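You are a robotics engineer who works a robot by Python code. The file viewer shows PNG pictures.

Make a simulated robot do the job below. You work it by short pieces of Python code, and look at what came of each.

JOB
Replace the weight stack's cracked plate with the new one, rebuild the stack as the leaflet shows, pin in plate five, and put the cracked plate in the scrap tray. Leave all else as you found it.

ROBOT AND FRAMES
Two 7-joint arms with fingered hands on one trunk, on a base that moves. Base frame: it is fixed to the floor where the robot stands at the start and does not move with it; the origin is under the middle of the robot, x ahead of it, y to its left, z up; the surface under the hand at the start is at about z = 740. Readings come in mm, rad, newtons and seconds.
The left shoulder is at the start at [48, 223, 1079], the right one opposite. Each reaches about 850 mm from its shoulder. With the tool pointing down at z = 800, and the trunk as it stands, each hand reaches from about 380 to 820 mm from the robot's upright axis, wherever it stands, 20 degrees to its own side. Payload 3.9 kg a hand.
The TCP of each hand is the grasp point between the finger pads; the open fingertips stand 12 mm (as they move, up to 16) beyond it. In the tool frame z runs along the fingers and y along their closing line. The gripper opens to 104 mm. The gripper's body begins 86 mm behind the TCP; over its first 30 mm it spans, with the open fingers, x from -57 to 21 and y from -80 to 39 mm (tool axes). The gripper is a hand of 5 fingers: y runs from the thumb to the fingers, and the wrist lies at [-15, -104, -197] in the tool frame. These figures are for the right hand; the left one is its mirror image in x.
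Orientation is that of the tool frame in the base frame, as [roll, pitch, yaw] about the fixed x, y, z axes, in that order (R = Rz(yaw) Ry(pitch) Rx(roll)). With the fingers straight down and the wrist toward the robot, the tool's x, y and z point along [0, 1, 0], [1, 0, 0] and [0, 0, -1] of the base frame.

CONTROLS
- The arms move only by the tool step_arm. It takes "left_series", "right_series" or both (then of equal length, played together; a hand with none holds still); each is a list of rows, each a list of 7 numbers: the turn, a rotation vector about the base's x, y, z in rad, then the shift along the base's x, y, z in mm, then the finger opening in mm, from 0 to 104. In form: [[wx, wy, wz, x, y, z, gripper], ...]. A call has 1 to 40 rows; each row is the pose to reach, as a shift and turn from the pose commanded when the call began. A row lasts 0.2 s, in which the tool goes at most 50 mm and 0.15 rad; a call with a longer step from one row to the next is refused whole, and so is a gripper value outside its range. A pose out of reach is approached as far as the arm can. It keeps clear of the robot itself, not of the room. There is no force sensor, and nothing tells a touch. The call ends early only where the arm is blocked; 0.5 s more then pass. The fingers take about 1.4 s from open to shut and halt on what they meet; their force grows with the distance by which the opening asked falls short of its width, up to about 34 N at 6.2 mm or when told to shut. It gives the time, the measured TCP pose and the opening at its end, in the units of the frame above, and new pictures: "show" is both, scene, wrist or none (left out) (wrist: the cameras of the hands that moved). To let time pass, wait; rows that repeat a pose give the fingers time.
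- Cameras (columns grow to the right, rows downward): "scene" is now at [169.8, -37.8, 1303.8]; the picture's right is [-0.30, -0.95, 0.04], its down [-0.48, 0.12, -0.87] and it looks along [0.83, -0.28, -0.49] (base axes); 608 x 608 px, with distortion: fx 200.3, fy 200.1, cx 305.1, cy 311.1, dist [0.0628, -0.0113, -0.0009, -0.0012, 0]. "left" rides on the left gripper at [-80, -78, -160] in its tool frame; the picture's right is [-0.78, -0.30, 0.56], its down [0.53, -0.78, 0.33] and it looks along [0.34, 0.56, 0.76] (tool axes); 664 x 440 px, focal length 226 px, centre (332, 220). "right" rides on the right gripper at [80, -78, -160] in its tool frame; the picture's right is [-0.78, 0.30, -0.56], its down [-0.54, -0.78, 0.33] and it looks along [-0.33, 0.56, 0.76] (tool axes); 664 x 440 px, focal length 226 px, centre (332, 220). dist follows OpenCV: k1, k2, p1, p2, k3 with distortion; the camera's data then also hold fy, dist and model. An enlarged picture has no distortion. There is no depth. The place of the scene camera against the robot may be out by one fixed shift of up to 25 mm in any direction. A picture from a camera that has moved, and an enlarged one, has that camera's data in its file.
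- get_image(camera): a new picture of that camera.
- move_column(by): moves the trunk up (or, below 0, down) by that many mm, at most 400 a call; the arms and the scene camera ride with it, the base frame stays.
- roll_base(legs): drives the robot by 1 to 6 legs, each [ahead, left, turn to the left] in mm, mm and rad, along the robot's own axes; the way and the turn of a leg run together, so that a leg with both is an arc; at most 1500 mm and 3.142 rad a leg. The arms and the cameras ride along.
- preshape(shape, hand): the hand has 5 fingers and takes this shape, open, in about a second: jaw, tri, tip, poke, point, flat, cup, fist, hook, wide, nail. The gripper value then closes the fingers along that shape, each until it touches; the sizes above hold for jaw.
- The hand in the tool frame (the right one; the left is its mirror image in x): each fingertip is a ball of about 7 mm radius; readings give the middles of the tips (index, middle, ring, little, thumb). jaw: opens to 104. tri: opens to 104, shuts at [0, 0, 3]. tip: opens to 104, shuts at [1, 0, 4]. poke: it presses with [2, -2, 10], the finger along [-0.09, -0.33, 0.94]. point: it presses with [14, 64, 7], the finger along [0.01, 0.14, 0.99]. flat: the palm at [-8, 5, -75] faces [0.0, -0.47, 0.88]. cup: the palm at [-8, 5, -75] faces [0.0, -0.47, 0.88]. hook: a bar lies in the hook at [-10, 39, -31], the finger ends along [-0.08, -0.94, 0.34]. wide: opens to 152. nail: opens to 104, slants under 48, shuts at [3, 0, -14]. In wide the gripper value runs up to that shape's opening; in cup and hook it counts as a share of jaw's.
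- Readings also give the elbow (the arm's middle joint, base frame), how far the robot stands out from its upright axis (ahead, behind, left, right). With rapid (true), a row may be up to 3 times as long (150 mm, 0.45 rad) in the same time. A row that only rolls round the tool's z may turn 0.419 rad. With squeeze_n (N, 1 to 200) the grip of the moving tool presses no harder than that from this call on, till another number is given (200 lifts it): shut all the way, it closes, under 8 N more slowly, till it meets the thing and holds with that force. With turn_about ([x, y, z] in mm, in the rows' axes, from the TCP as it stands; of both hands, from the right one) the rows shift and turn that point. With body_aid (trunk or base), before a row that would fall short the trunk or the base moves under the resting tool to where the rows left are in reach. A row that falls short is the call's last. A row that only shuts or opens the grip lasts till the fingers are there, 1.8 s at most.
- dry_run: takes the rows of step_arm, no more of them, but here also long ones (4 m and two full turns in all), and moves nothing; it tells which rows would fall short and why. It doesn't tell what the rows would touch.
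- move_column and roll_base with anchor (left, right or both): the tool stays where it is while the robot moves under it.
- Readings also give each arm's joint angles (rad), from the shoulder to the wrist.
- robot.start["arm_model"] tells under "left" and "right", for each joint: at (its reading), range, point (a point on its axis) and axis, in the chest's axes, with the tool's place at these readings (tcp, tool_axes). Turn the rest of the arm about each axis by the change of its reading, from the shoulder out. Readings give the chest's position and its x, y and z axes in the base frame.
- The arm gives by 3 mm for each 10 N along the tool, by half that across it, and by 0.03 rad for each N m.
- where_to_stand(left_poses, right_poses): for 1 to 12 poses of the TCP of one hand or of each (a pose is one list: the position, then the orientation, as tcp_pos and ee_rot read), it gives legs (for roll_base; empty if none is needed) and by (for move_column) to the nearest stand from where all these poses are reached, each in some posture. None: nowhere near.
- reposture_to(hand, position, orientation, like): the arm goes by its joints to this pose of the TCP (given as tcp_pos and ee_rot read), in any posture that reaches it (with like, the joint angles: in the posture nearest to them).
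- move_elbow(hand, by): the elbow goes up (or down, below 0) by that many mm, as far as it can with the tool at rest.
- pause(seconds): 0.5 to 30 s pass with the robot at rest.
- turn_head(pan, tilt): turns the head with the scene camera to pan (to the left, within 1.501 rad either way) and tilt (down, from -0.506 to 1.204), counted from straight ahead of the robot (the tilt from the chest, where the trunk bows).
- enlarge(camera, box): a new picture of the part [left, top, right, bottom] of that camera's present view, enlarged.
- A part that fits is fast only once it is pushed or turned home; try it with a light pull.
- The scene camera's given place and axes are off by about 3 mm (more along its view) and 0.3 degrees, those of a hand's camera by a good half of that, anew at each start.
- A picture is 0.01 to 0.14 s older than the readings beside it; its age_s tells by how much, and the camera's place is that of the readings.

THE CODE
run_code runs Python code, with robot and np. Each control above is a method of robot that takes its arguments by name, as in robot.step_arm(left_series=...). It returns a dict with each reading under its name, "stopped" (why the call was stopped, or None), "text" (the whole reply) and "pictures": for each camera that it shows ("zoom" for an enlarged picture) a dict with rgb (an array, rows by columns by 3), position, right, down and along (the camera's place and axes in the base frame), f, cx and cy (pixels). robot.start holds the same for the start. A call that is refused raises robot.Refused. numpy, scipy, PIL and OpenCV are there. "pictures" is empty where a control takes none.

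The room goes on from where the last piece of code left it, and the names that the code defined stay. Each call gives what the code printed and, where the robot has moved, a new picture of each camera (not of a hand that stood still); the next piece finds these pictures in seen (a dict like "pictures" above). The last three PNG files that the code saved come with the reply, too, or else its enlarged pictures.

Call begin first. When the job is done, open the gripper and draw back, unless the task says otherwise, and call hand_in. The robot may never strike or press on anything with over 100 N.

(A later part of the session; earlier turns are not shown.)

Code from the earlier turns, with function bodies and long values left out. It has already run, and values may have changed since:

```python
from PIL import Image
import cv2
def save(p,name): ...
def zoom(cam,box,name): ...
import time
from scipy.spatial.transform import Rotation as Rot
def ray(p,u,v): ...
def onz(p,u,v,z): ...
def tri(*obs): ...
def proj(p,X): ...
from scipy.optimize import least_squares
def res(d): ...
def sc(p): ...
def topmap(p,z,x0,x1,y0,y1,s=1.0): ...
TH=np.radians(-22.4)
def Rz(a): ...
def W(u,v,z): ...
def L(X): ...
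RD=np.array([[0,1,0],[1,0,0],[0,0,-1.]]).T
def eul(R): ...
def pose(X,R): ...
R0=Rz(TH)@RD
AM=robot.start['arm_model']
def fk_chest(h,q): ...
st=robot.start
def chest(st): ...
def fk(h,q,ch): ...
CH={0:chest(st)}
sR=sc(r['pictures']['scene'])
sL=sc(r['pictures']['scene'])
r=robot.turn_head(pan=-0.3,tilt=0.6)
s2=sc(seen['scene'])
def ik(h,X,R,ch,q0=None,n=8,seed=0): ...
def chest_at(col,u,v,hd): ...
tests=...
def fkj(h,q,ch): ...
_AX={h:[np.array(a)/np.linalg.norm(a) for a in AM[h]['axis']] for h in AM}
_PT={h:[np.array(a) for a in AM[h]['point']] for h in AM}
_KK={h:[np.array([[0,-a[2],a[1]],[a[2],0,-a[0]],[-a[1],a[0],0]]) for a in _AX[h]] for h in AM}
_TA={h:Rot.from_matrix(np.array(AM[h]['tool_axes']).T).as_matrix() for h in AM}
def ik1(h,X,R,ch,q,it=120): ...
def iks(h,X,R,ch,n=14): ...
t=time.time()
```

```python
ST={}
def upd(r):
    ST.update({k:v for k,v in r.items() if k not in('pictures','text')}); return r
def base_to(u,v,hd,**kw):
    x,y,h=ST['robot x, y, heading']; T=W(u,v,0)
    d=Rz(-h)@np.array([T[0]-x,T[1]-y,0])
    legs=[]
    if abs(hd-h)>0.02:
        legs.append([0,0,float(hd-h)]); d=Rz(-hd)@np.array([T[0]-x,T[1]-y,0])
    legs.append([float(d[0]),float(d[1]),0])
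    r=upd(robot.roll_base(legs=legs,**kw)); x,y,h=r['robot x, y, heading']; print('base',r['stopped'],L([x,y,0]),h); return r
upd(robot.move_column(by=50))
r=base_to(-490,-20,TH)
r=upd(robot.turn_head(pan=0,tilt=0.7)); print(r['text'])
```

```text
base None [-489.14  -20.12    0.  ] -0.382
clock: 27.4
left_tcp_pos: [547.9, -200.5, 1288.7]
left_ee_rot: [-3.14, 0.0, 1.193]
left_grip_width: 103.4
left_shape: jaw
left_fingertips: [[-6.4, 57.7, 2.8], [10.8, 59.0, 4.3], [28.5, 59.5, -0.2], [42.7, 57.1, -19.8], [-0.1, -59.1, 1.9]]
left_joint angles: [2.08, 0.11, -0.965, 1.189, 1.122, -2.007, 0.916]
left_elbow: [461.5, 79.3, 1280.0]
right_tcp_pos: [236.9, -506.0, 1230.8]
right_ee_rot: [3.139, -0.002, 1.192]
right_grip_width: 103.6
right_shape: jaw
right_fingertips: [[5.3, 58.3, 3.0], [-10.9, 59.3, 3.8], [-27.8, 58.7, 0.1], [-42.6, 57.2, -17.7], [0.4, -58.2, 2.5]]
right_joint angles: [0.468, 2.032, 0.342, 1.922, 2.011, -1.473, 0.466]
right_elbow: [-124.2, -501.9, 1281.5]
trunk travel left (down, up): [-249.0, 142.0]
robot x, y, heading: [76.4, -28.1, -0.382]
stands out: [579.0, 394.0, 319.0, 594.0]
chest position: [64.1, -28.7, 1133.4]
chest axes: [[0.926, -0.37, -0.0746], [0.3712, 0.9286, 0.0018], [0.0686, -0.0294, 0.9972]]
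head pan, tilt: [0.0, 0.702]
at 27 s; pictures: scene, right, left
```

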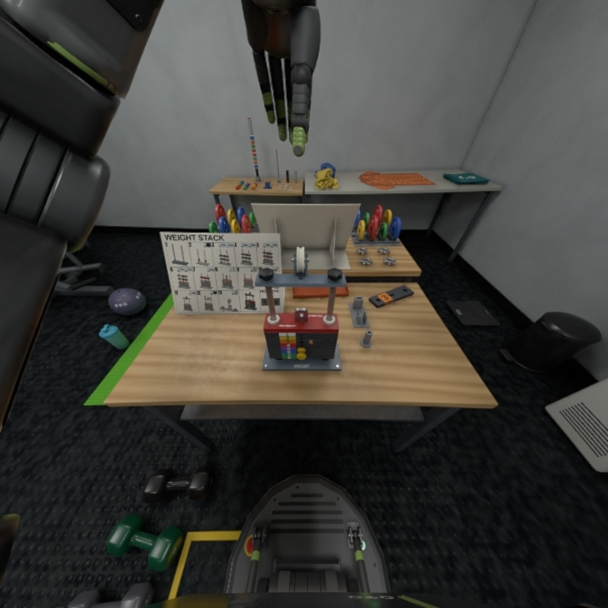

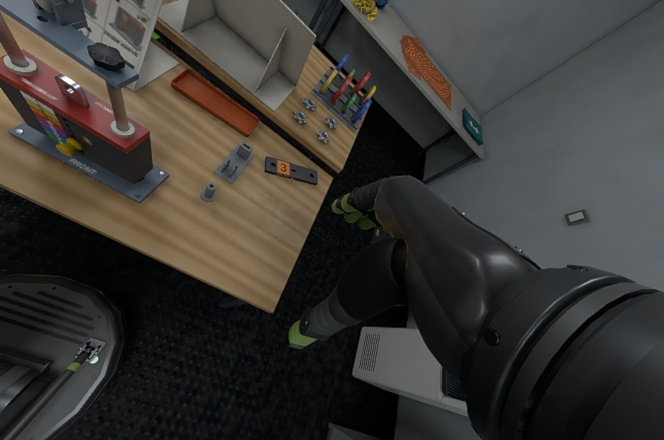

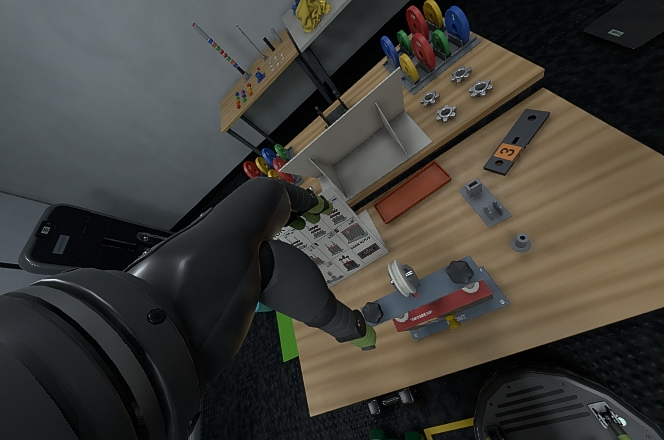

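```python
np.set_printoptions(precision=1,suppress=True,linewidth=170)
GR={'left':104.,'right':104.}
def rx(d): return Rot.from_euler('x',d,degrees=True).as_matrix()
def ry(d): return Rot.from_euler('y',d,degrees=True).as_matrix()
def rz(d): return Rot.from_euler('z',d,degrees=True).as_matrix()
def rv(R): return Rot.from_matrix(R).as_rotvec()
def vr(v): return Rot.from_rotvec(v).as_matrix()
def cur(h):
    "pose in stack frame"
    return L(ST[h+'_tcp_pos']),Rz(-TH)@Rot.from_euler('xyz',ST[h+'_ee_rot']).as_matrix()
def info(h,Rref=None):
    X,R=cur(h); Rref=RD if Rref is None else Rref
    print(h,'pos',X,'rot',np.degrees(rv(R@Rref.T)).round(2),'grip',ST[h+'_grip_width'],'elbow',L(ST[h+'_elbow']).round(),'q',[round(a,2) for a in ST[h+'_joint angles']],'t',ST['clock'])
def mkrows(h,way,step=30,astep=0.1,grip=None,X0=None,R0=None):
    if X0 is None: X0,R0=cur(h)
    rows=[];Xa,Ra=X0,R0;g=GR[h] if grip is None else grip
    for X,R in way:
        X=np.array(X,float); R=Ra if R is None else R
        w=rv(R@Ra.T); n=max(1,int(np.ceil(max(np.linalg.norm(X-Xa)/step,np.linalg.norm(w)/astep)-1e-6)))
        for i in range(1,n+1):
            Xi=Xa+(X-Xa)*i/n;Ri=vr(w*i/n)@Ra
            rows.append((Xi,Ri))
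        Xa,Ra=X,R
    return rows
def torows(rows,X0,R0,g):
    B=Rz(TH)
    return [[*map(float,B@rv(R@R0.T)),*map(float,B@(X-X0)),float(g)] for X,R in rows]
def path(h,way,step=30,astep=0.1,grip=None,**kw):
    if grip is not None: GR[h]=float(grip)
    X0,R0=cur(h); rows=mkrows(h,way,step,astep)
    while rows:
        ch,rows=rows[:40],rows[40:]
        r=upd(robot.step_arm(**{h+'_series':torows(ch,X0,R0,GR[h])},**kw))
        if r['stopped']: print('STOPPED',r['stopped']); return False
        X0,R0=ch[-1]
    return True
def err(h,X,R):
    x,r=cur(h); return np.array(X)-x,np.degrees(rv(R@r.T))
def go(h,X,R=None,step=30,astep=0.1,fix=0,tol=0.4,**kw):
    if R is None: R=cur(h)[1]
    ok=path(h,[(X,R)],step,astep,**kw)
    for i in range(fix):
        if not ok: break
        e,a=err(h,X,R)
        if np.abs(e).max()<tol and np.abs(a).max()<tol*0.6: break
        if np.linalg.norm(e)>12: print('far off, no fix',e,a); return False
        ok=path(h,[(X,R)],step,astep)
    return ok
def rel(h,d,w=(0,0,0),step=10,**kw):
    X,R=cur(h); return path(h,[(X+np.array(d,float),vr(np.radians(w))@R)],step=step,**kw)
def grip(h,g,n=1,**kw):
    GR[h]=float(g); r=upd(robot.step_arm(**{h+'_series':[[0,0,0,0,0,0,float(g)]]*n},**kw))
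    if r['stopped']: print('STOPPED',r['stopped'])
    return r[h+'_grip_width']
def dry(h,way,step=45,astep=0.14):
    X0,R0=cur(h); rows=mkrows(h,way,step,astep)
    if len(rows)>40: rows=[(np.array(X,float),R) for X,R in way]
    r=robot.dry_run(**{h+'_series':torows(rows,X0,R0,GR[h])}); print(r['text'])
upd(robot.pause(seconds=0.5))
info('left');info('right')
dry('left',[((0,200,1290),RD),((-80,300,1150),RD)])
dry('right',[((-100,-280,1150),RD)])
```

```text
left pos [  12.3    0.2 1288.7] rot [-0.   0.1  0.8] grip 103.4 elbow [-174.  226. 1280.] q [2.08, 0.11, -0.96, 1.19, 1.12, -2.01, 0.92] t 27.9
right pos [-158.9 -400.8 1230.8] rot [ 0.2 -0.1  0.7] grip 103.6 elbow [-494. -535. 1281.] q [0.47, 2.03, 0.34, 1.92, 2.01, -1.47, 0.47] t 27.9
every row is in reach
left fingertips at the last pose, as now bent (base frame): [[627.0, 85.0, 1148.0], [634.0, 101.0, 1147.0], [642.0, 116.0, 1150.0], [645.0, 131.0, 1169.0], [521.0, 135.0, 1148.0]]
every row is in reach
right fingertips at the last pose, as now bent (base frame): [[395.0, -432.0, 1148.0], [389.0, -448.0, 1147.0], [383.0, -463.0, 1151.0], [375.0, -476.0, 1170.0], [284.0, -393.0, 1149.0]]
at 28 s; pictures: scene
```

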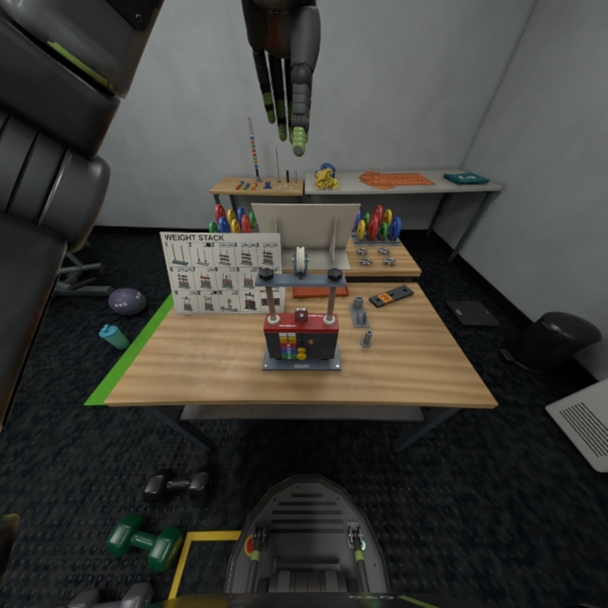

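```python
def hires(cam,mag=2,box=None):
    w,h=(608,608) if cam=='scene' else (664,440)
    if box is None: box=[0,0,w,h]
    tw,th=w//mag,h//mag; tiles=[]
    nx=int(np.ceil((box[2]-box[0])/tw)); ny=int(np.ceil((box[3]-box[1])/th))
    x0=int(max(0,min(box[0],w-nx*tw))); y0=int(max(0,min(box[1],h-ny*th)))
    for j in range(ny):
        for i in range(nx):
            tiles.append(robot.enlarge(camera=cam,box=[x0+i*tw,y0+j*th,x0+(i+1)*tw,y0+(j+1)*th])['pictures']['zoom'])
    return tiles,nx,ny
path('left',[((0,200,1290),RD),((-80,280,1150),RD)])
path('right',[((-100,-280,1150),RD)])
info('left');info('right')
t=time.time(); T,nx,ny=hires('left',2); print(time.time()-t,[(p['f'],p['cx'],p['cy']) for p in T])
t=time.time(); T,nx,ny=hires('right',4); print(time.time()-t,[(p['f'],p['cx'],p['cy']) for p in T])
t=time.time(); T,nx,ny=hires('scene',2); print(time.time()-t,[(p['f'],p['cx'],p['cy']) for p in T])
p=robot.get_image(camera='right')['pictures']['right']
print(list(map(float,p['position'])),list(map(float,p['right'])),ST['right_tcp_pos'],ST['right_ee_rot'])
X,R=cur('right'); print(R.T@(L(p['position'])-X), [np.round(R.T@Rz(-TH)@p[k],4).tolist() for k in('right','down','along')])
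save(p,'a.png')
```

```text
left pos [ -81.8  281.7 1149.8] rot [ 0.  -0.1  0.3] grip 103.4 elbow [-344.  502. 1189.] q [2.05, 1.2, -1.25, 2.04, 1.53, -1.68, 0.82] t 33.8
right pos [ -98.8 -280.2 1150.1] rot [-0.2  0.1  0.2] grip 103.6 elbow [-441. -484. 1352.] q [0.09, 2.29, 0.46, 2.14, 1.93, -1.04, 0.86] t 33.8
2.675126552581787 [(452.0, 664.0, 440.0), (452.0, 0.0, 440.0), (452.0, 664.0, 0.0), (452.0, 0.0, 0.0)]
8.417283773422241 [(903.9, 1328.0, 880.0), (903.9, 664.0, 880.0), (903.9, 0.0, 880.0), (903.9, -664.0, 880.0), (903.9, 1328.0, 440.0), (903.9, 664.0, 440.0), (903.9, 0.0, 440.0), (903.9, -664.0, 440.0), (903.9, 1328.0, 0.0), (903.9, 664.0, 0.0), (903.9, 0.0, 0.0), (903.9, -664.0, 0.0), (903.9, 1328.0, -440.0), (903.9, 664.0, -440.0), (903.9, 0.0, -440.0), (903.9, -664.0, -440.0)]
3.871309280395508 [(430.4, 608.6, 621.3), (425.3, 2.2, 620.1), (427.9, 607.3, 15.0), (424.7, 2.6, 14.9)]
[295.5, -314.8, 1310.9] [-0.0194, -0.8303, 0.557] [338.4, -417.4, 1150.1] [-3.14, 0.003, 1.183]
[  78.3  -78.8 -160.9] [[-0.7776, 0.2951, -0.5551], [-0.5333, -0.7775, 0.3335], [-0.3332, 0.5554, 0.7619]]
at 34 s; pictures: scene, right, left, a.png
```

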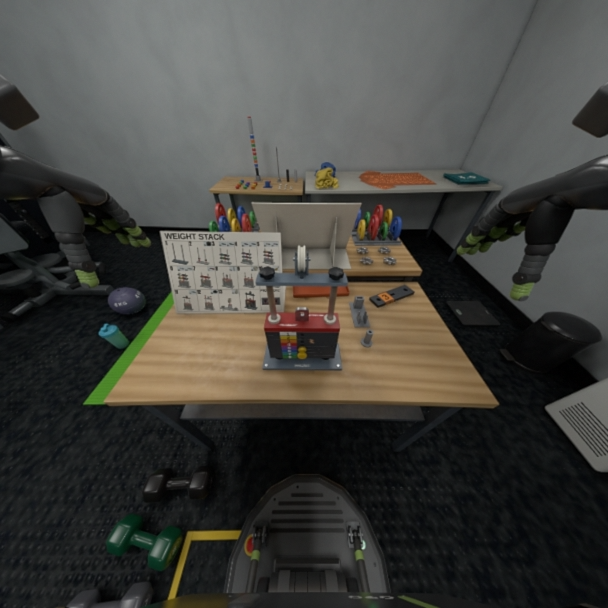

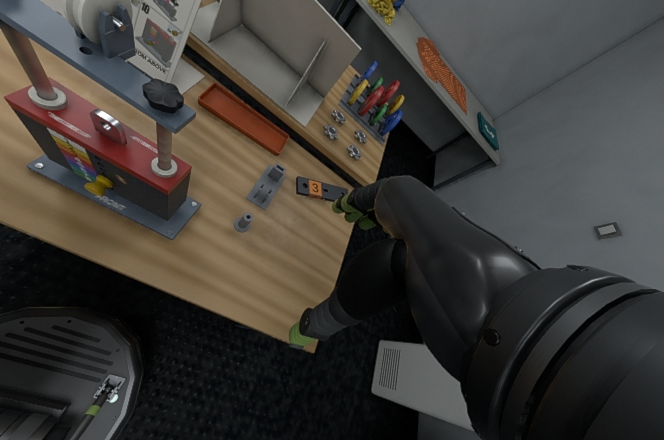

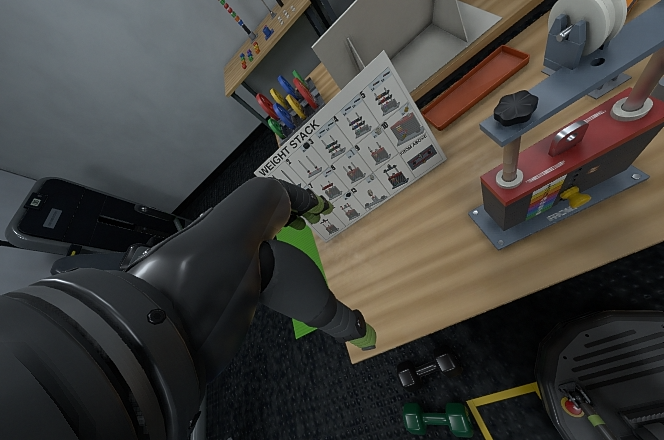

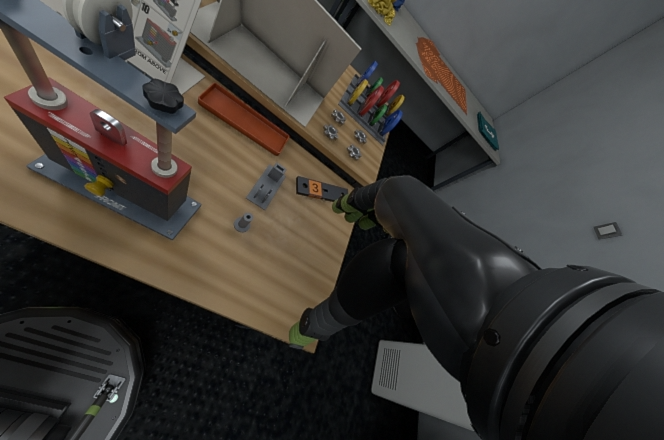

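```python
def snap(cam,mag=2,box=None):
    T,nx,ny=hires(cam,mag,box)
    im=np.vstack([np.hstack([T[j*nx+i]['rgb'] for i in range(nx)]) for j in range(ny)])
    p=T[0]; B=Rz(-TH)
    v=dict(rgb=im,cam=cam,f=226.0*mag,cx=p['cx']-0.5,cy=p['cy']-0.5,C=L(p['position']),
           R=Rot.from_matrix(B@np.stack([p['right'],p['down'],p['along']],1)).as_matrix(),t=ST['clock'])
    if cam!='scene': v['tcp']=cur(cam)
    return v
def zv(cam,box):
    p=robot.enlarge(camera=cam,box=[int(b) for b in box])['pictures']['zoom']; B=Rz(-TH)
    v=dict(rgb=p['rgb'],cam=cam,f=p['f'],cx=p['cx']-0.5,cy=p['cy']-0.5,C=L(p['position']),
           R=Rot.from_matrix(B@np.stack([p['right'],p['down'],p['along']],1)).as_matrix(),t=ST['clock'])
    if cam!='scene': v['tcp']=cur(cam)
    return v
# hand as spheres (right; x mirrored for left)
HS=[(x,y,z,9) for x in(6,-11,-28,-45) for y,z in((59,3),(62,-25),(50,-50),(35,-70))]+[(0,-59,2,9),(0,-55,-25,12),(0,-45,-55,15),(0,-35,-85,18)]
HS+=[(x,y,z,20) for x in(2,-18,-38) for y,z in((15,-85),(-15,-105),(-45,-120))]+[(-15,-60,-140,42),(-15,-80,-165,42),(-15,-104,-197,52),(80,-78,-160,28),(50,-85,-165,15)]
HS=np.array(HS,float)
OBS={'table':((-135,430),(-540,540),(700,740)),'stack':((-28,28),(-105,105),(740,945)),'base':((-56,56),(-126,126),(740,756)),'pin':((-55,-25),(-13,13),(825,852)),
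 'rodL':((-9,9),(65,83),(900,1090)),'rodR':((-9,9),(-83,-65),(900,1090)),'bar':((-22,22),(-100,100),(1052,1090)),'pulley':((-10,50),(-22,22),(1060,1140)),
 'leaflet':((220,380),(70,520),(740,1060)),'tube':((45,85),(-242,-202),(740,806)),'holder':((130,270),(-255,-195),(740,797)),'box':((470,800),(-300,250),(700,1000))}
def clear(h,X,R,skip=()):
    P=HS[:,:3].copy()
    if h=='left': P[:,0]*=-1
    P=np.array(X)+P@R.T; out={}
    for k,b in OBS.items():
        if k in skip: continue
        b=np.array(b,float); d=np.linalg.norm(np.maximum(np.maximum(b[:,0]-P,P-b[:,1]),0),axis=1)-HS[:,3]; out[k]=(d.min(),int(d.argmin()))
    k=min(out,key=lambda k:out[k][0]); return round(out[k][0]),k,out[k][1]
def clearpath(h,way,skip=(),X0=None,R0=None):
    return min(clear(h,X,R,skip) for X,R in mkrows(h,way,10,0.05,X0=X0,R0=R0))
def armclear(h,skip=()):
    X,R=cur(h); wv=np.array([-15 if h=='right' else 15,-104,-197.]); Wr=X+R@wv; E=L(ST[h+'_elbow'])
    P=E+(Wr-E)*np.linspace(0,1,15)[:,None]; out=[]
    for k,b in OBS.items():
        if k in skip: continue
        b=np.array(b,float); out.append((round(np.linalg.norm(np.maximum(np.maximum(b[:,0]-P,P-b[:,1]),0),axis=1).min()-55),k))
    return min(out)
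VR=[((-100,-280,1150),RD),((-60,-240,1000),rz(35)@RD),((-90,-230,930),rz(55)@ry(-25)@RD),((40,-300,950),rz(20)@ry(-20)@RD),((130,-330,900),rz(0)@ry(-15)@RD),((-130,-170,1080),rz(40)@ry(-35)@RD),((-20,-170,1200),rz(25)@ry(-20)@rx(15)@RD),((-50,-300,1150),rz(-15)@rx(20)@RD)]
Xp,Rp=cur('right')
for X,R in VR:
    print(X,clearpath('right',[(X,R)],X0=Xp,R0=Rp)); Xp,Rp=np.array(X,float),R
dry('right',VR)
```

```text
(-100, -280, 1150) (175, 'bar', 0)
(-60, -240, 1000) (94, 'bar', 1)
(-90, -230, 930) (76, 'stack', 0)
(40, -300, 950) (77, 'stack', 0)
(130, -330, 900) (108, 'tube', 16)
(-130, -170, 1080) (58, 'bar', 0)
(-20, -170, 1200) (64, 'bar', 0)
(-50, -300, 1150) (126, 'bar', 0)
right hand would fall short: row 25, 26 (row 25: joint 4 at its end (1 is at the shoulder); short by 12.0 mm and 0.017 rad; another posture of the arm reaches the last pose; with body_aid the robot looks for a place from which the rows are in reach)
right fingertips at the last pose, as now bent (base frame): [[426.0, -485.0, 1150.0], [417.0, -498.0, 1143.0], [407.0, -512.0, 1141.0], [392.0, -527.0, 1154.0], [330.0, -418.0, 1149.0]]
at 34 s; pictures: scene
```

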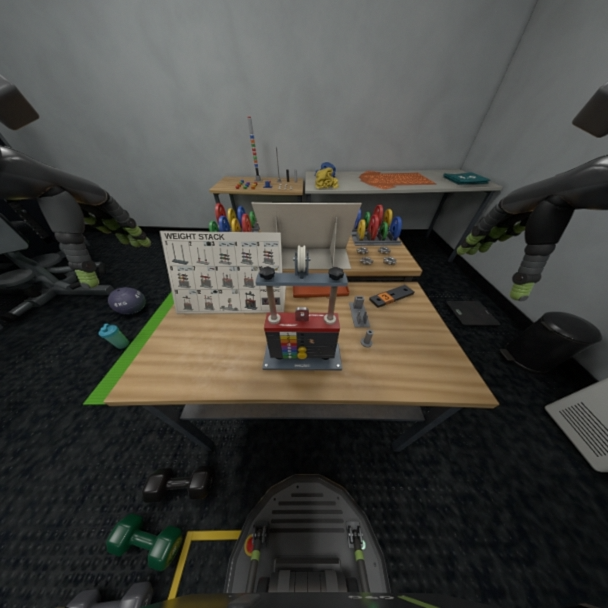

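```python
VW=[]
def camtool(v):
    X,R=v['tcp']; return R.T@(v['C']-X)
VR[5]=((-70,-200,1090),rz(35)@ry(-25)@RD)
VW.append(snap('right',2)); VW.append(snap('left',2))
for X,R in VR[1:5]:
    if not go('right',X,R): break
    upd(robot.pause(seconds=0.5))
    info('right',R); print(armclear('right'))
    VW.append(snap('right',2)); print(camtool(VW[-1]))
for i,v in enumerate(VW[-3:]): Image.fromarray(v['rgb']).save('abc'[i]+'.png')
```

```text
right pos [ -60.  -240.1 1001.7] rot [ 0.1 -0.  -0.2] grip 103.6 elbow [-349. -510. 1292.] q [-0.41, 2.17, 0.49, 2.15, 1.77, -0.61, 0.34] t 36.5
(210, 'bar')
[  80.2  -77.7 -161.4]
right pos [ -90.  -232.2  929.8] rot [0.1 0.3 0.2] grip 103.6 elbow [-406. -568. 1148.] q [-0.81, 1.69, 0.6, 2.21, 2.18, -0.3, -0.8] t 38.6
(272, 'bar')
[  80.3  -76.6 -161.1]
right pos [  39.3 -298.4  950.9] rot [-0.4 -0.1 -0.2] grip 103.6 elbow [-289. -432. 1336.] q [-0.54, 2.52, -0.01, 2.02, 2.46, 0.37, -0.18] t 41.7
(227, 'bar')
[  80.2  -79.5 -161.7]
right pos [  88.6 -317.1  920.7] rot [ 0.3 -2.4  9.6] grip 103.6 elbow [-249. -419. 1313.] q [-0.71, 2.57, 0.09, 1.85, 2.85, 0.35, -0.39] t 43.3
(207, 'bar')
[  81.2  -76.9 -162.3]
at 43 s; pictures: scene, right, a.png, b.png, c.png
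```

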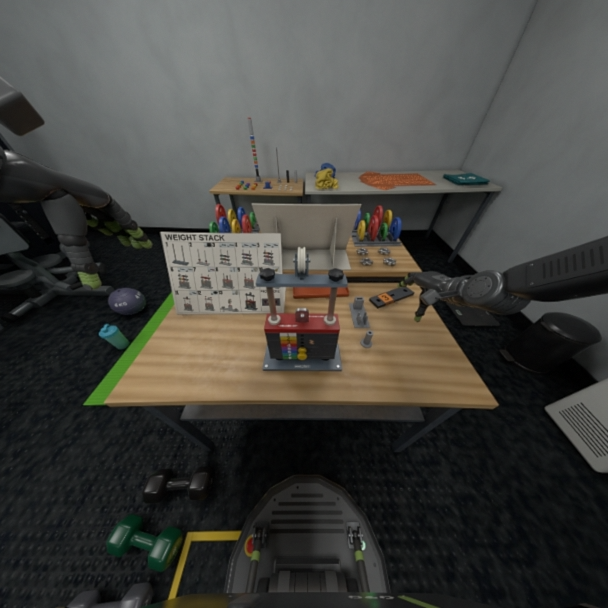

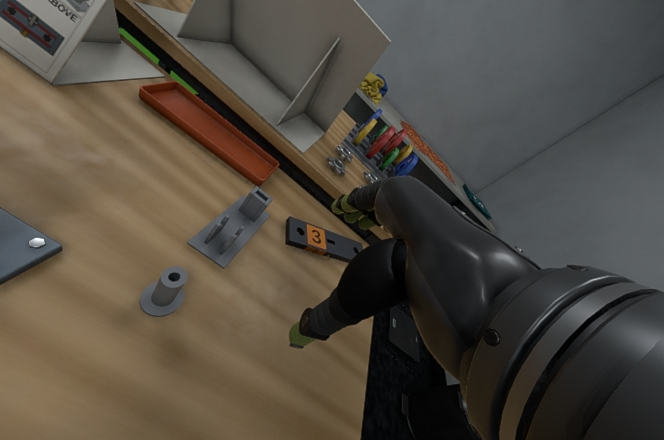

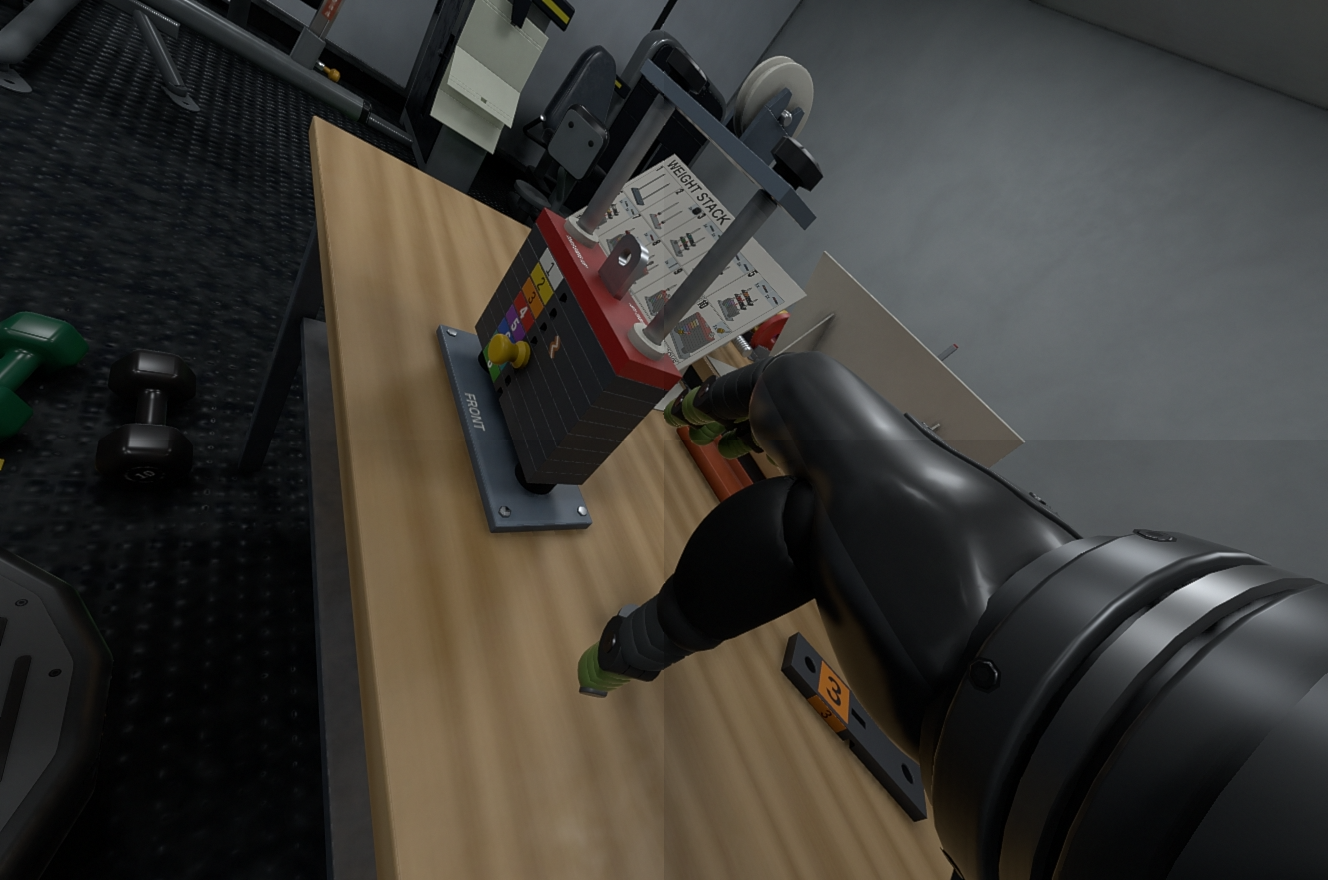

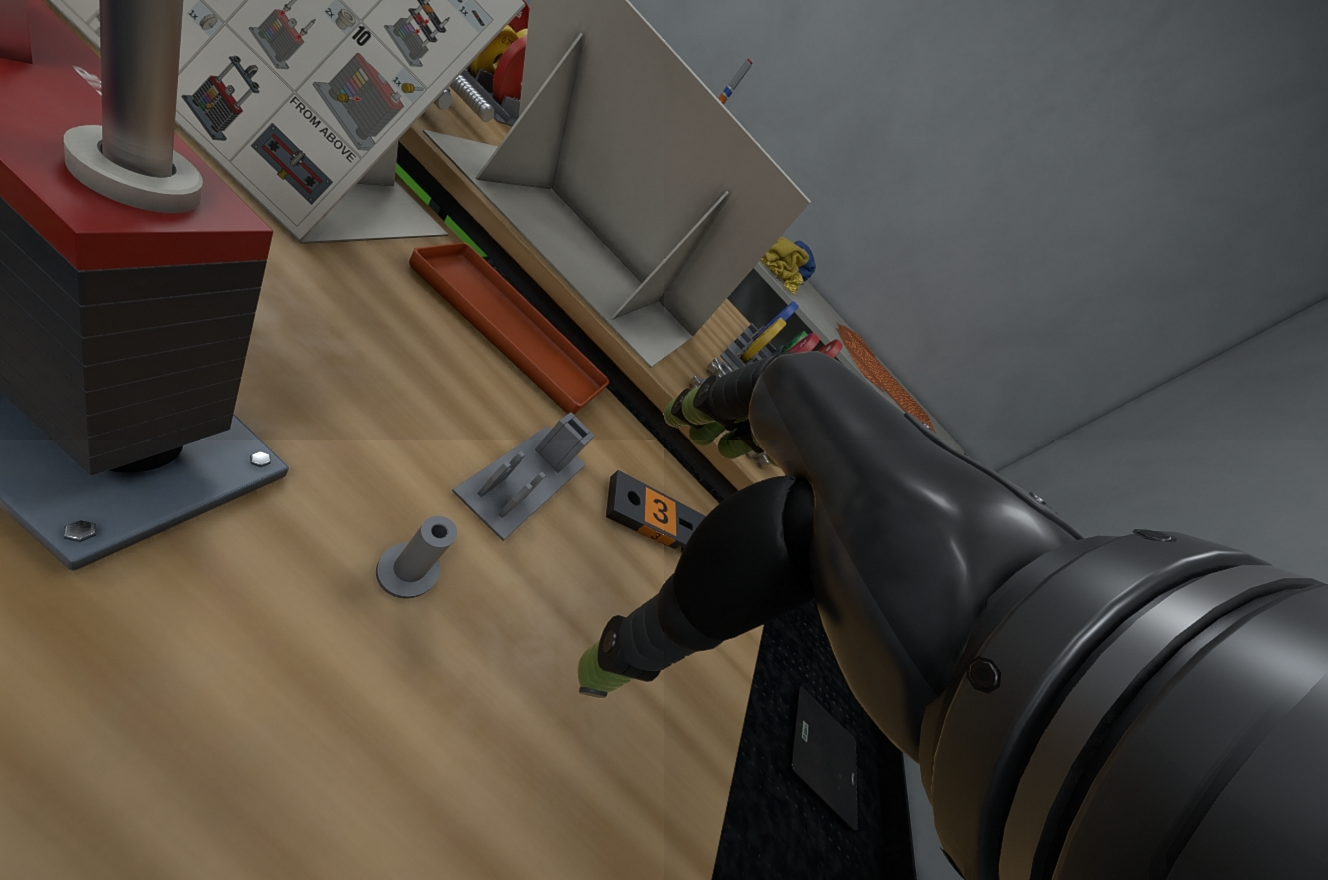

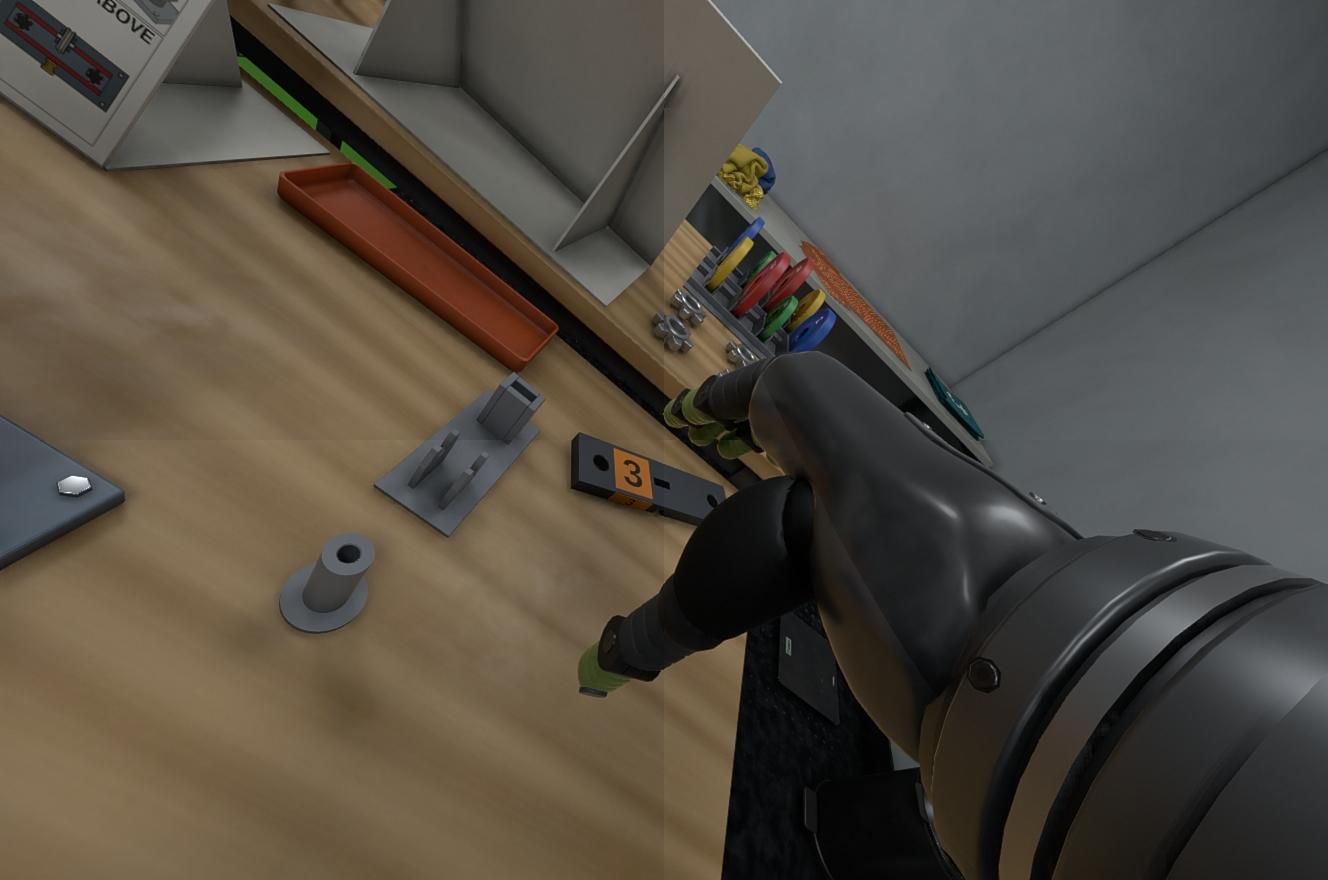

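```python
def path(h,way,step=30,astep=0.1,grip=None,**kw):
    if grip is not None: GR[h]=float(grip)
    X0,R0=cur(h); rows=mkrows(h,way,step,astep)
    while rows:
        ch,rows=rows[:40],rows[40:]
        r=upd(robot.step_arm(**{h+'_series':torows(ch,X0,R0,GR[h])},**kw))
        global LAST; LAST=r
        head=r['text'].split('clock:')[0].strip()
        if head: print('NOTE',head)
        if r['stopped'] or 'short' in head: print('STOPPED',r['stopped']); return False
        X0,R0=ch[-1]
    return True
def chestL():
    c=L(ST['chest position']); C=Rz(-TH)@np.array(ST['chest axes']).T; return c,Rot.from_matrix(C).as_matrix()
def repost(h,X,R,like=None):
    kw={} if like is None else dict(like=[float(a) for a in like])
    r=upd(robot.reposture_to(hand=h,position=list(map(float,W(*X))),orientation=list(map(float,eul(Rz(TH)@R))),**kw))
    print(r['text'].split('clock:')[0].strip(),r['stopped']); info(h,R)
go('right',(-60,-400,1100),RD); info('right')
for X in [(-60,-400,1150),(0,0,880),(0,0,1120),(0,-74,1085),(0,74,1085),(165,-225,790),(247,-223,800),(247,-223,980),(-70,-300,752)]:
    print(X)
    for q,m,P in iks('right',np.array(X,float),RD,chestL()): print('   ',np.round(q,2).tolist(),round(m,2),'elbow',P[3].round())
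```

```text
right pos [  61.1 -335.2  953.9] rot [  2.3 -14.6   8.1] grip 103.6 elbow [-286. -424. 1345.] q [-0.54, 2.55, -0.0, 1.93, 2.86, 0.25, -0.38] t 44.2
(-60, -400, 1150)
    [0.08, 2.03, 0.37, 1.89, 1.84, -1.16, 0.5] 0.53 elbow [-437. -533. 1285.]
    [2.21, 1.35, -1.49, 1.89, 1.55, -1.58, 0.55] 0.43 elbow [-377. -557. 1184.]
    [-0.04, 1.94, 0.56, 1.89, -1.39, 1.28, -2.61] 0.39 elbow [-423. -544. 1258.]
    [2.05, 1.34, -1.3, 1.89, -1.62, 1.62, -2.59] 0.39 elbow [-370. -556. 1175.]
    [2.66, -0.36, 2.01, 1.89, -1.82, -1.18, -1.39] 0.04 elbow [-286. -141. 1393.]
    [1.84, -0.34, 1.06, 1.89, -1.25, -2.01, -1.36] 0.0 elbow [-152. -148. 1204.]
(0, 0, 880)
    [1.74, 0.26, -1.85, 1.8, -2.2, 1.33, -1.44] 0.66 elbow [-136. -305. 1158.]
    [1.37, 0.29, -1.43, 1.8, 0.68, -1.61, 1.44] 0.4 elbow [-148. -313. 1048.]
    [0.59, -0.29, -0.49, 1.8, 2.81, 1.81, -2.74] 0.05 elbow [-289. -138.  871.]
    [2.33, -0.19, -2.57, 1.8, 1.3, -0.6, 2.12] 0.0 elbow [-201. -166. 1322.]
(0, 0, 1120)
    [2.24, 0.26, -1.72, 1.64, 1.51, -1.42, 1.4] 0.59 elbow [-190. -306. 1311.]
    [2.22, 0.27, -1.69, 1.64, -1.65, 1.45, -1.75] 0.56 elbow [-186. -307. 1305.]
(0, -74, 1085)
    [2.18, 0.49, -1.74, 1.84, 1.42, -1.39, 1.38] 0.61 elbow [-198. -377. 1282.]
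    [2.14, 0.5, -1.69, 1.84, -1.75, 1.43, -1.77] 0.57 elbow [-193. -379. 1272.]
(0, 74, 1085)
    [2.16, 0.05, -1.71, 1.5, -1.7, 1.42, -1.66] 0.45 elbow [-170. -237. 1291.]
    [2.18, 0.05, -1.73, 1.5, 1.47, -1.4, 1.48] 0.45 elbow [-174. -236. 1297.]
(165, -225, 790)
    [1.44, 0.59, -1.7, 1.23, 0.96, -0.83, 0.95] 0.86 elbow [-178. -405. 1074.]
    [1.45, 0.59, -1.72, 1.23, -2.18, 0.82, -2.19] 0.69 elbow [-178. -405. 1076.]
    [1.81, -0.4, 2.44, 1.23, -1.27, -0.47, -1.22] 0.0 elbow [-154. -124. 1167.]
    [1.81, -0.4, 2.44, 1.23, 1.87, 0.47, 1.92] 0.0 elbow [-154. -124. 1167.]
    [1.85, 0.35, -2.57, 1.23, 1.33, -0.4, 1.28] 0.0 elbow [-149. -342. 1181.]
(247, -223, 800)
    [1.45, 0.28, -1.65, 0.58, 1.3, -0.73, 0.47] 0.54 elbow [-143. -311. 1068.]
    [1.46, 0.28, -1.69, 0.58, -1.81, 0.72, -2.67] 0.33 elbow [-143. -310. 1070.]
    [1.16, -0.09, 0.35, 0.58, -0.28, -0.99, -0.11] 0.31 elbow [-160. -216.  998.]
    [1.45, -0.27, 1.65, 0.58, -1.31, -0.73, -0.45] 0.13 elbow [-144. -170. 1067.]
(247, -223, 980)
    [1.74, 0.36, -1.63, 0.74, 1.38, -1.03, 0.46] 0.7 elbow [-144. -335. 1161.]
    [1.74, 0.36, -1.63, 0.74, -1.77, 1.03, -2.68] 0.32 elbow [-144. -335. 1161.]
    [1.38, -0.11, 0.31, 0.74, -0.28, -1.37, -0.12] 0.29 elbow [-138. -210. 1066.]
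    [1.78, -0.35, 1.76, 0.74, -1.49, -0.98, -0.45] 0.05 elbow [-146. -147. 1172.]
(-70, -300, 752)
    [0.55, 1.15, -0.95, 2.11, 0.45, -1.05, 1.08] 0.4 elbow [-376. -534. 1005.]
    [0.44, 1.11, -0.82, 2.11, -2.69, 1.08, -2.12] 0.18 elbow [-385. -530.  990.]
    [1.08, 1.21, -1.59, 2.11, -2.71, 0.95, -1.82] 0.15 elbow [-341. -542. 1062.]
    [1.87, -0.39, 2.57, 2.12, -0.45, -1.01, -2.3] 0.0 elbow [-156. -126. 1185.]
at 44 s; pictures: scene, right
```

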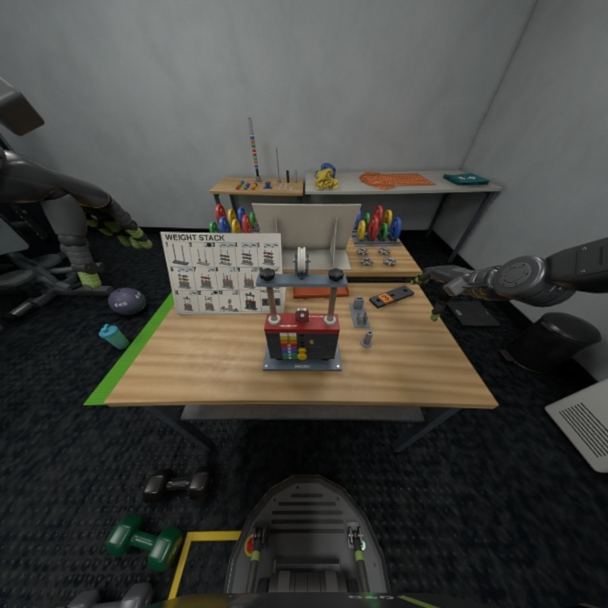

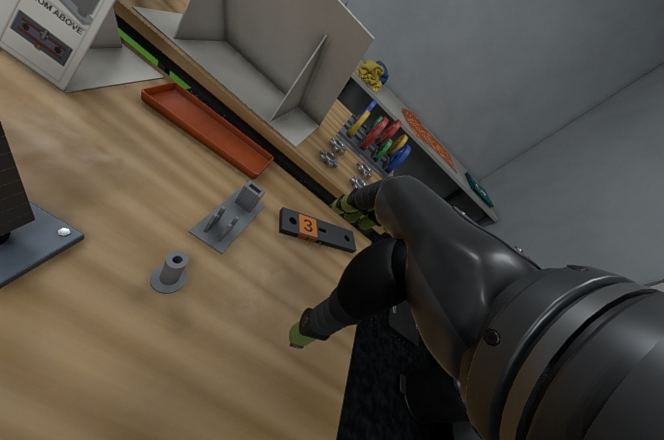

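```python
print(LAST['text']); print([k for k in LAST if k not in ST or k not in robot.start])
X,R=cur('right')
dry('right',[((-20,-420,1030),rz(15)@R),((-60,-480,1120),rz(15)@R)])
```

```text
clock: 44.2
left_tcp_pos: [570.1, 95.6, 1148.9]
left_ee_rot: [3.141, 0.0, 1.185]
left_grip_width: 103.4
left_shape: jaw
left_fingertips: [[-6.4, 57.7, 2.8], [10.8, 59.0, 4.3], [28.5, 59.5, -0.2], [42.7, 57.1, -19.8], [-0.1, -59.1, 1.9]]
left_joint angles: [2.04, 1.204, -1.258, 2.042, 1.529, -1.677, 0.819]
left_elbow: [408.5, 395.6, 1188.4]
right_tcp_pos: [465.2, -529.2, 953.9]
right_ee_rot: [2.884, -0.022, 1.325]
right_grip_width: 103.6
right_shape: jaw
right_fingertips: [[5.3, 58.3, 3.0], [-10.9, 59.3, 3.8], [-27.8, 58.7, 0.1], [-42.6, 57.2, -17.7], [0.4, -58.2, 2.5]]
right_joint angles: [-0.536, 2.553, -0.002, 1.925, 2.857, 0.246, -0.38]
right_elbow: [110.6, -479.4, 1344.7]
right hand out of reach, approached as far as the arm can: row 2 (row 2: joint 2, 5 at its end (1 is at the shoulder); short by 9.0 mm and 0.017 rad)
right joints allow a turn about the tool's z of: [0.0, -2.618]
trunk travel left (down, up): [-249.0, 142.0]
robot x, y, heading: [76.4, -28.1, -0.382]
stands out: [622.0, 394.0, 594.0, 476.0]
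chest position: [66.6, -26.4, 1134.4]
chest axes: [[0.926, -0.3701, -0.0748], [0.3711, 0.9286, -0.0003], [0.0696, -0.0274, 0.9972]]
head pan, tilt: [0.002, 0.702]
['text', 'right hand out of reach, approached as far as the arm can', "right joints allow a turn about the tool's z of", 'pictures']
every row is in reach
right fingertips at the last pose, as now bent (base frame): [[354.0, -609.0, 1132.0], [356.0, -626.0, 1131.0], [355.0, -643.0, 1135.0], [348.0, -658.0, 1152.0], [241.0, -616.0, 1104.0]]
at 44 s; pictures: scene
```

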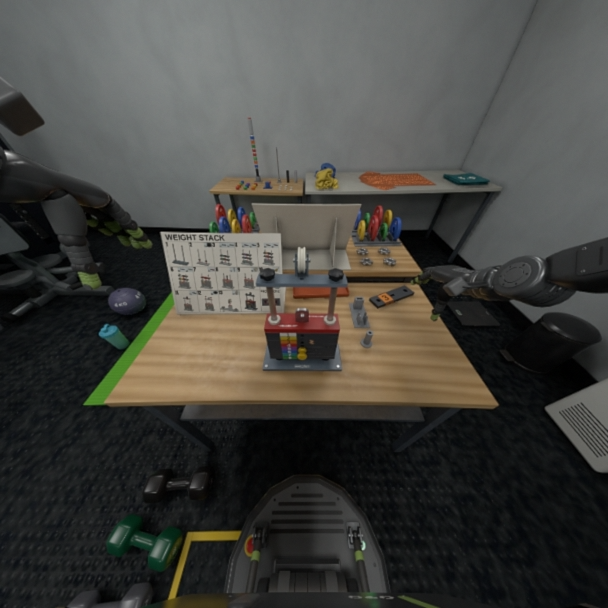

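```python
BASEKEYS=set(robot.start.keys())
def extras(r): return {k:v for k,v in r.items() if k not in BASEKEYS and 'allow a turn' not in k}
def upd(r):
    ST.update({k:v for k,v in r.items() if k in BASEKEYS and k not in('pictures','text')}); return r
def path(h,way,step=30,astep=0.1,grip=None,check=True,**kw):
    global LAST
    if grip is not None: GR[h]=float(grip)
    X0,R0=cur(h); rows=mkrows(h,way,step,astep)
    while rows:
        ch,rows=rows[:40],rows[40:]
        rr=torows(ch,X0,R0,GR[h])
        if check:
            d=robot.dry_run(**{h+'_series':rr})['text']
            if not d.startswith('every row'): print('DRY:',d.split('\n')[0]); return False
        r=upd(robot.step_arm(**{h+'_series':rr},**kw)); LAST=r
        ex=extras(r)
        if ex: print('NOTE',ex)
        if r['stopped'] or any('reach' in k for k in ex): print('STOPPED',r['stopped']); return False
        X0,R0=ch[-1]
    return True
X,R=cur('right')
path('right',[((-20,-420,1030),rz(15)@R),((-60,-480,1120),rz(15)@R)]); info('right')
repost('right',(-40,-430,1150),RD,like=[2.1,1.25,-1.49,1.85,1.55,-1.55,0.55])
```

```text
right pos [ -61.2 -480.8 1120.5] rot [  4.3 -13.9  23.3] grip 103.6 elbow [-493. -543. 1260.] q [0.49, 2.02, -0.34, 1.73, 2.43, -0.82, -0.55] t 47.3
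 None
right pos [ -38.9 -430.8 1148.1] rot [-0.2  0.3  0.2] grip 103.6 elbow [-366. -556. 1173.] q [1.88, 1.32, -1.19, 1.78, 1.47, -1.6, 0.45] t 51.1
at 51 s; pictures: scene, right
```

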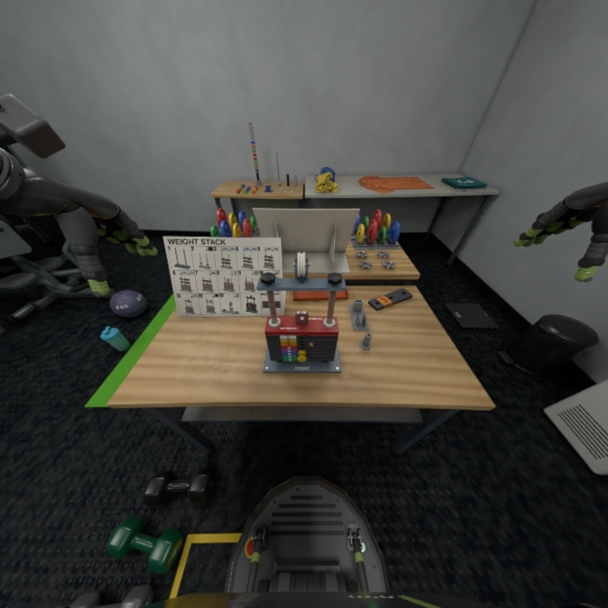

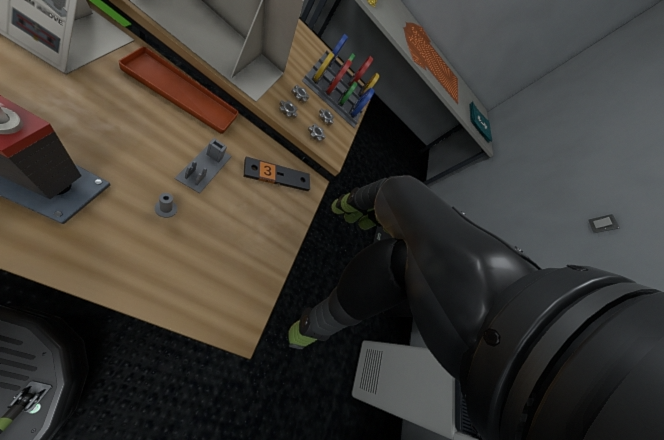

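```python
def safe(h,way,minc=40,skip=(),**kw):
    c=clearpath(h,way,skip)
    if c[0]<minc: print('too close',c); return False
    ok=path(h,way,**kw); return ok
VW.append(snap('right',2))
VR2=[((-20,-190,1210),rz(25)@RD),((20,-40,1240),rz(20)@rx(20)@RD),((-110,-60,1180),rz(20)@ry(-20)@RD),((-120,-150,1060),rz(45)@ry(-20)@RD),((-20,-260,1060),rz(70)@RD),((100,-220,1030),rz(60)@RD),((130,-300,930),rz(20)@RD),((-40,-400,1100),RD)]
for X,R in VR2:
    if not safe('right',[(X,R)]): break
    upd(robot.pause(seconds=0.5))
    info('right',R); print(armclear('right'))
    VW.append(snap('right',2)); print(len(VW)-1,camtool(VW[-1]))
def sheet(idx,name,w=664,cols=2):
    ims=[cv2.resize(VW[i]['rgb'],(w,int(w*440/664)),interpolation=cv2.INTER_AREA) for i in idx]
    while len(ims)%cols: ims.append(ims[0]*0)
    Image.fromarray(np.vstack([np.hstack(ims[i:i+cols]) for i in range(0,len(ims),cols)])).save(name)
sheet(range(7,len(VW)),'a.png')
```

```text
right pos [ -23.1 -187.8 1212.7] rot [ 0.2  0.1 -0.4] grip 103.6 elbow [-236. -460. 1237.] q [1.99, 0.8, -1.17, 1.73, 1.59, -1.62, 0.57] t 54.6
(305, 'bar')
7 [  79.8  -78.5 -160.9]
right pos [  22.4  -41.5 1239.6] rot [ 0.1 -0.3  0.2] grip 103.6 elbow [-177. -371. 1248.] q [1.94, 0.46, -1.15, 1.43, 1.59, -1.46, 0.82] t 56.9
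(251, 'bar')
8 [  80.1  -77.7 -160.1]
right pos [-109.7  -60.7 1181.5] rot [ 0.1 -0.  -0.2] grip 103.6 elbow [-210. -421. 1263.] q [2.02, 0.64, -1.22, 2.3, 1.22, -1.57, 1.35] t 58.9
(278, 'pulley')
9 [  79.6  -76.7 -161. ]
too close (31, 'bar', 12)
at 59 s; pictures: scene, right, a.png
```

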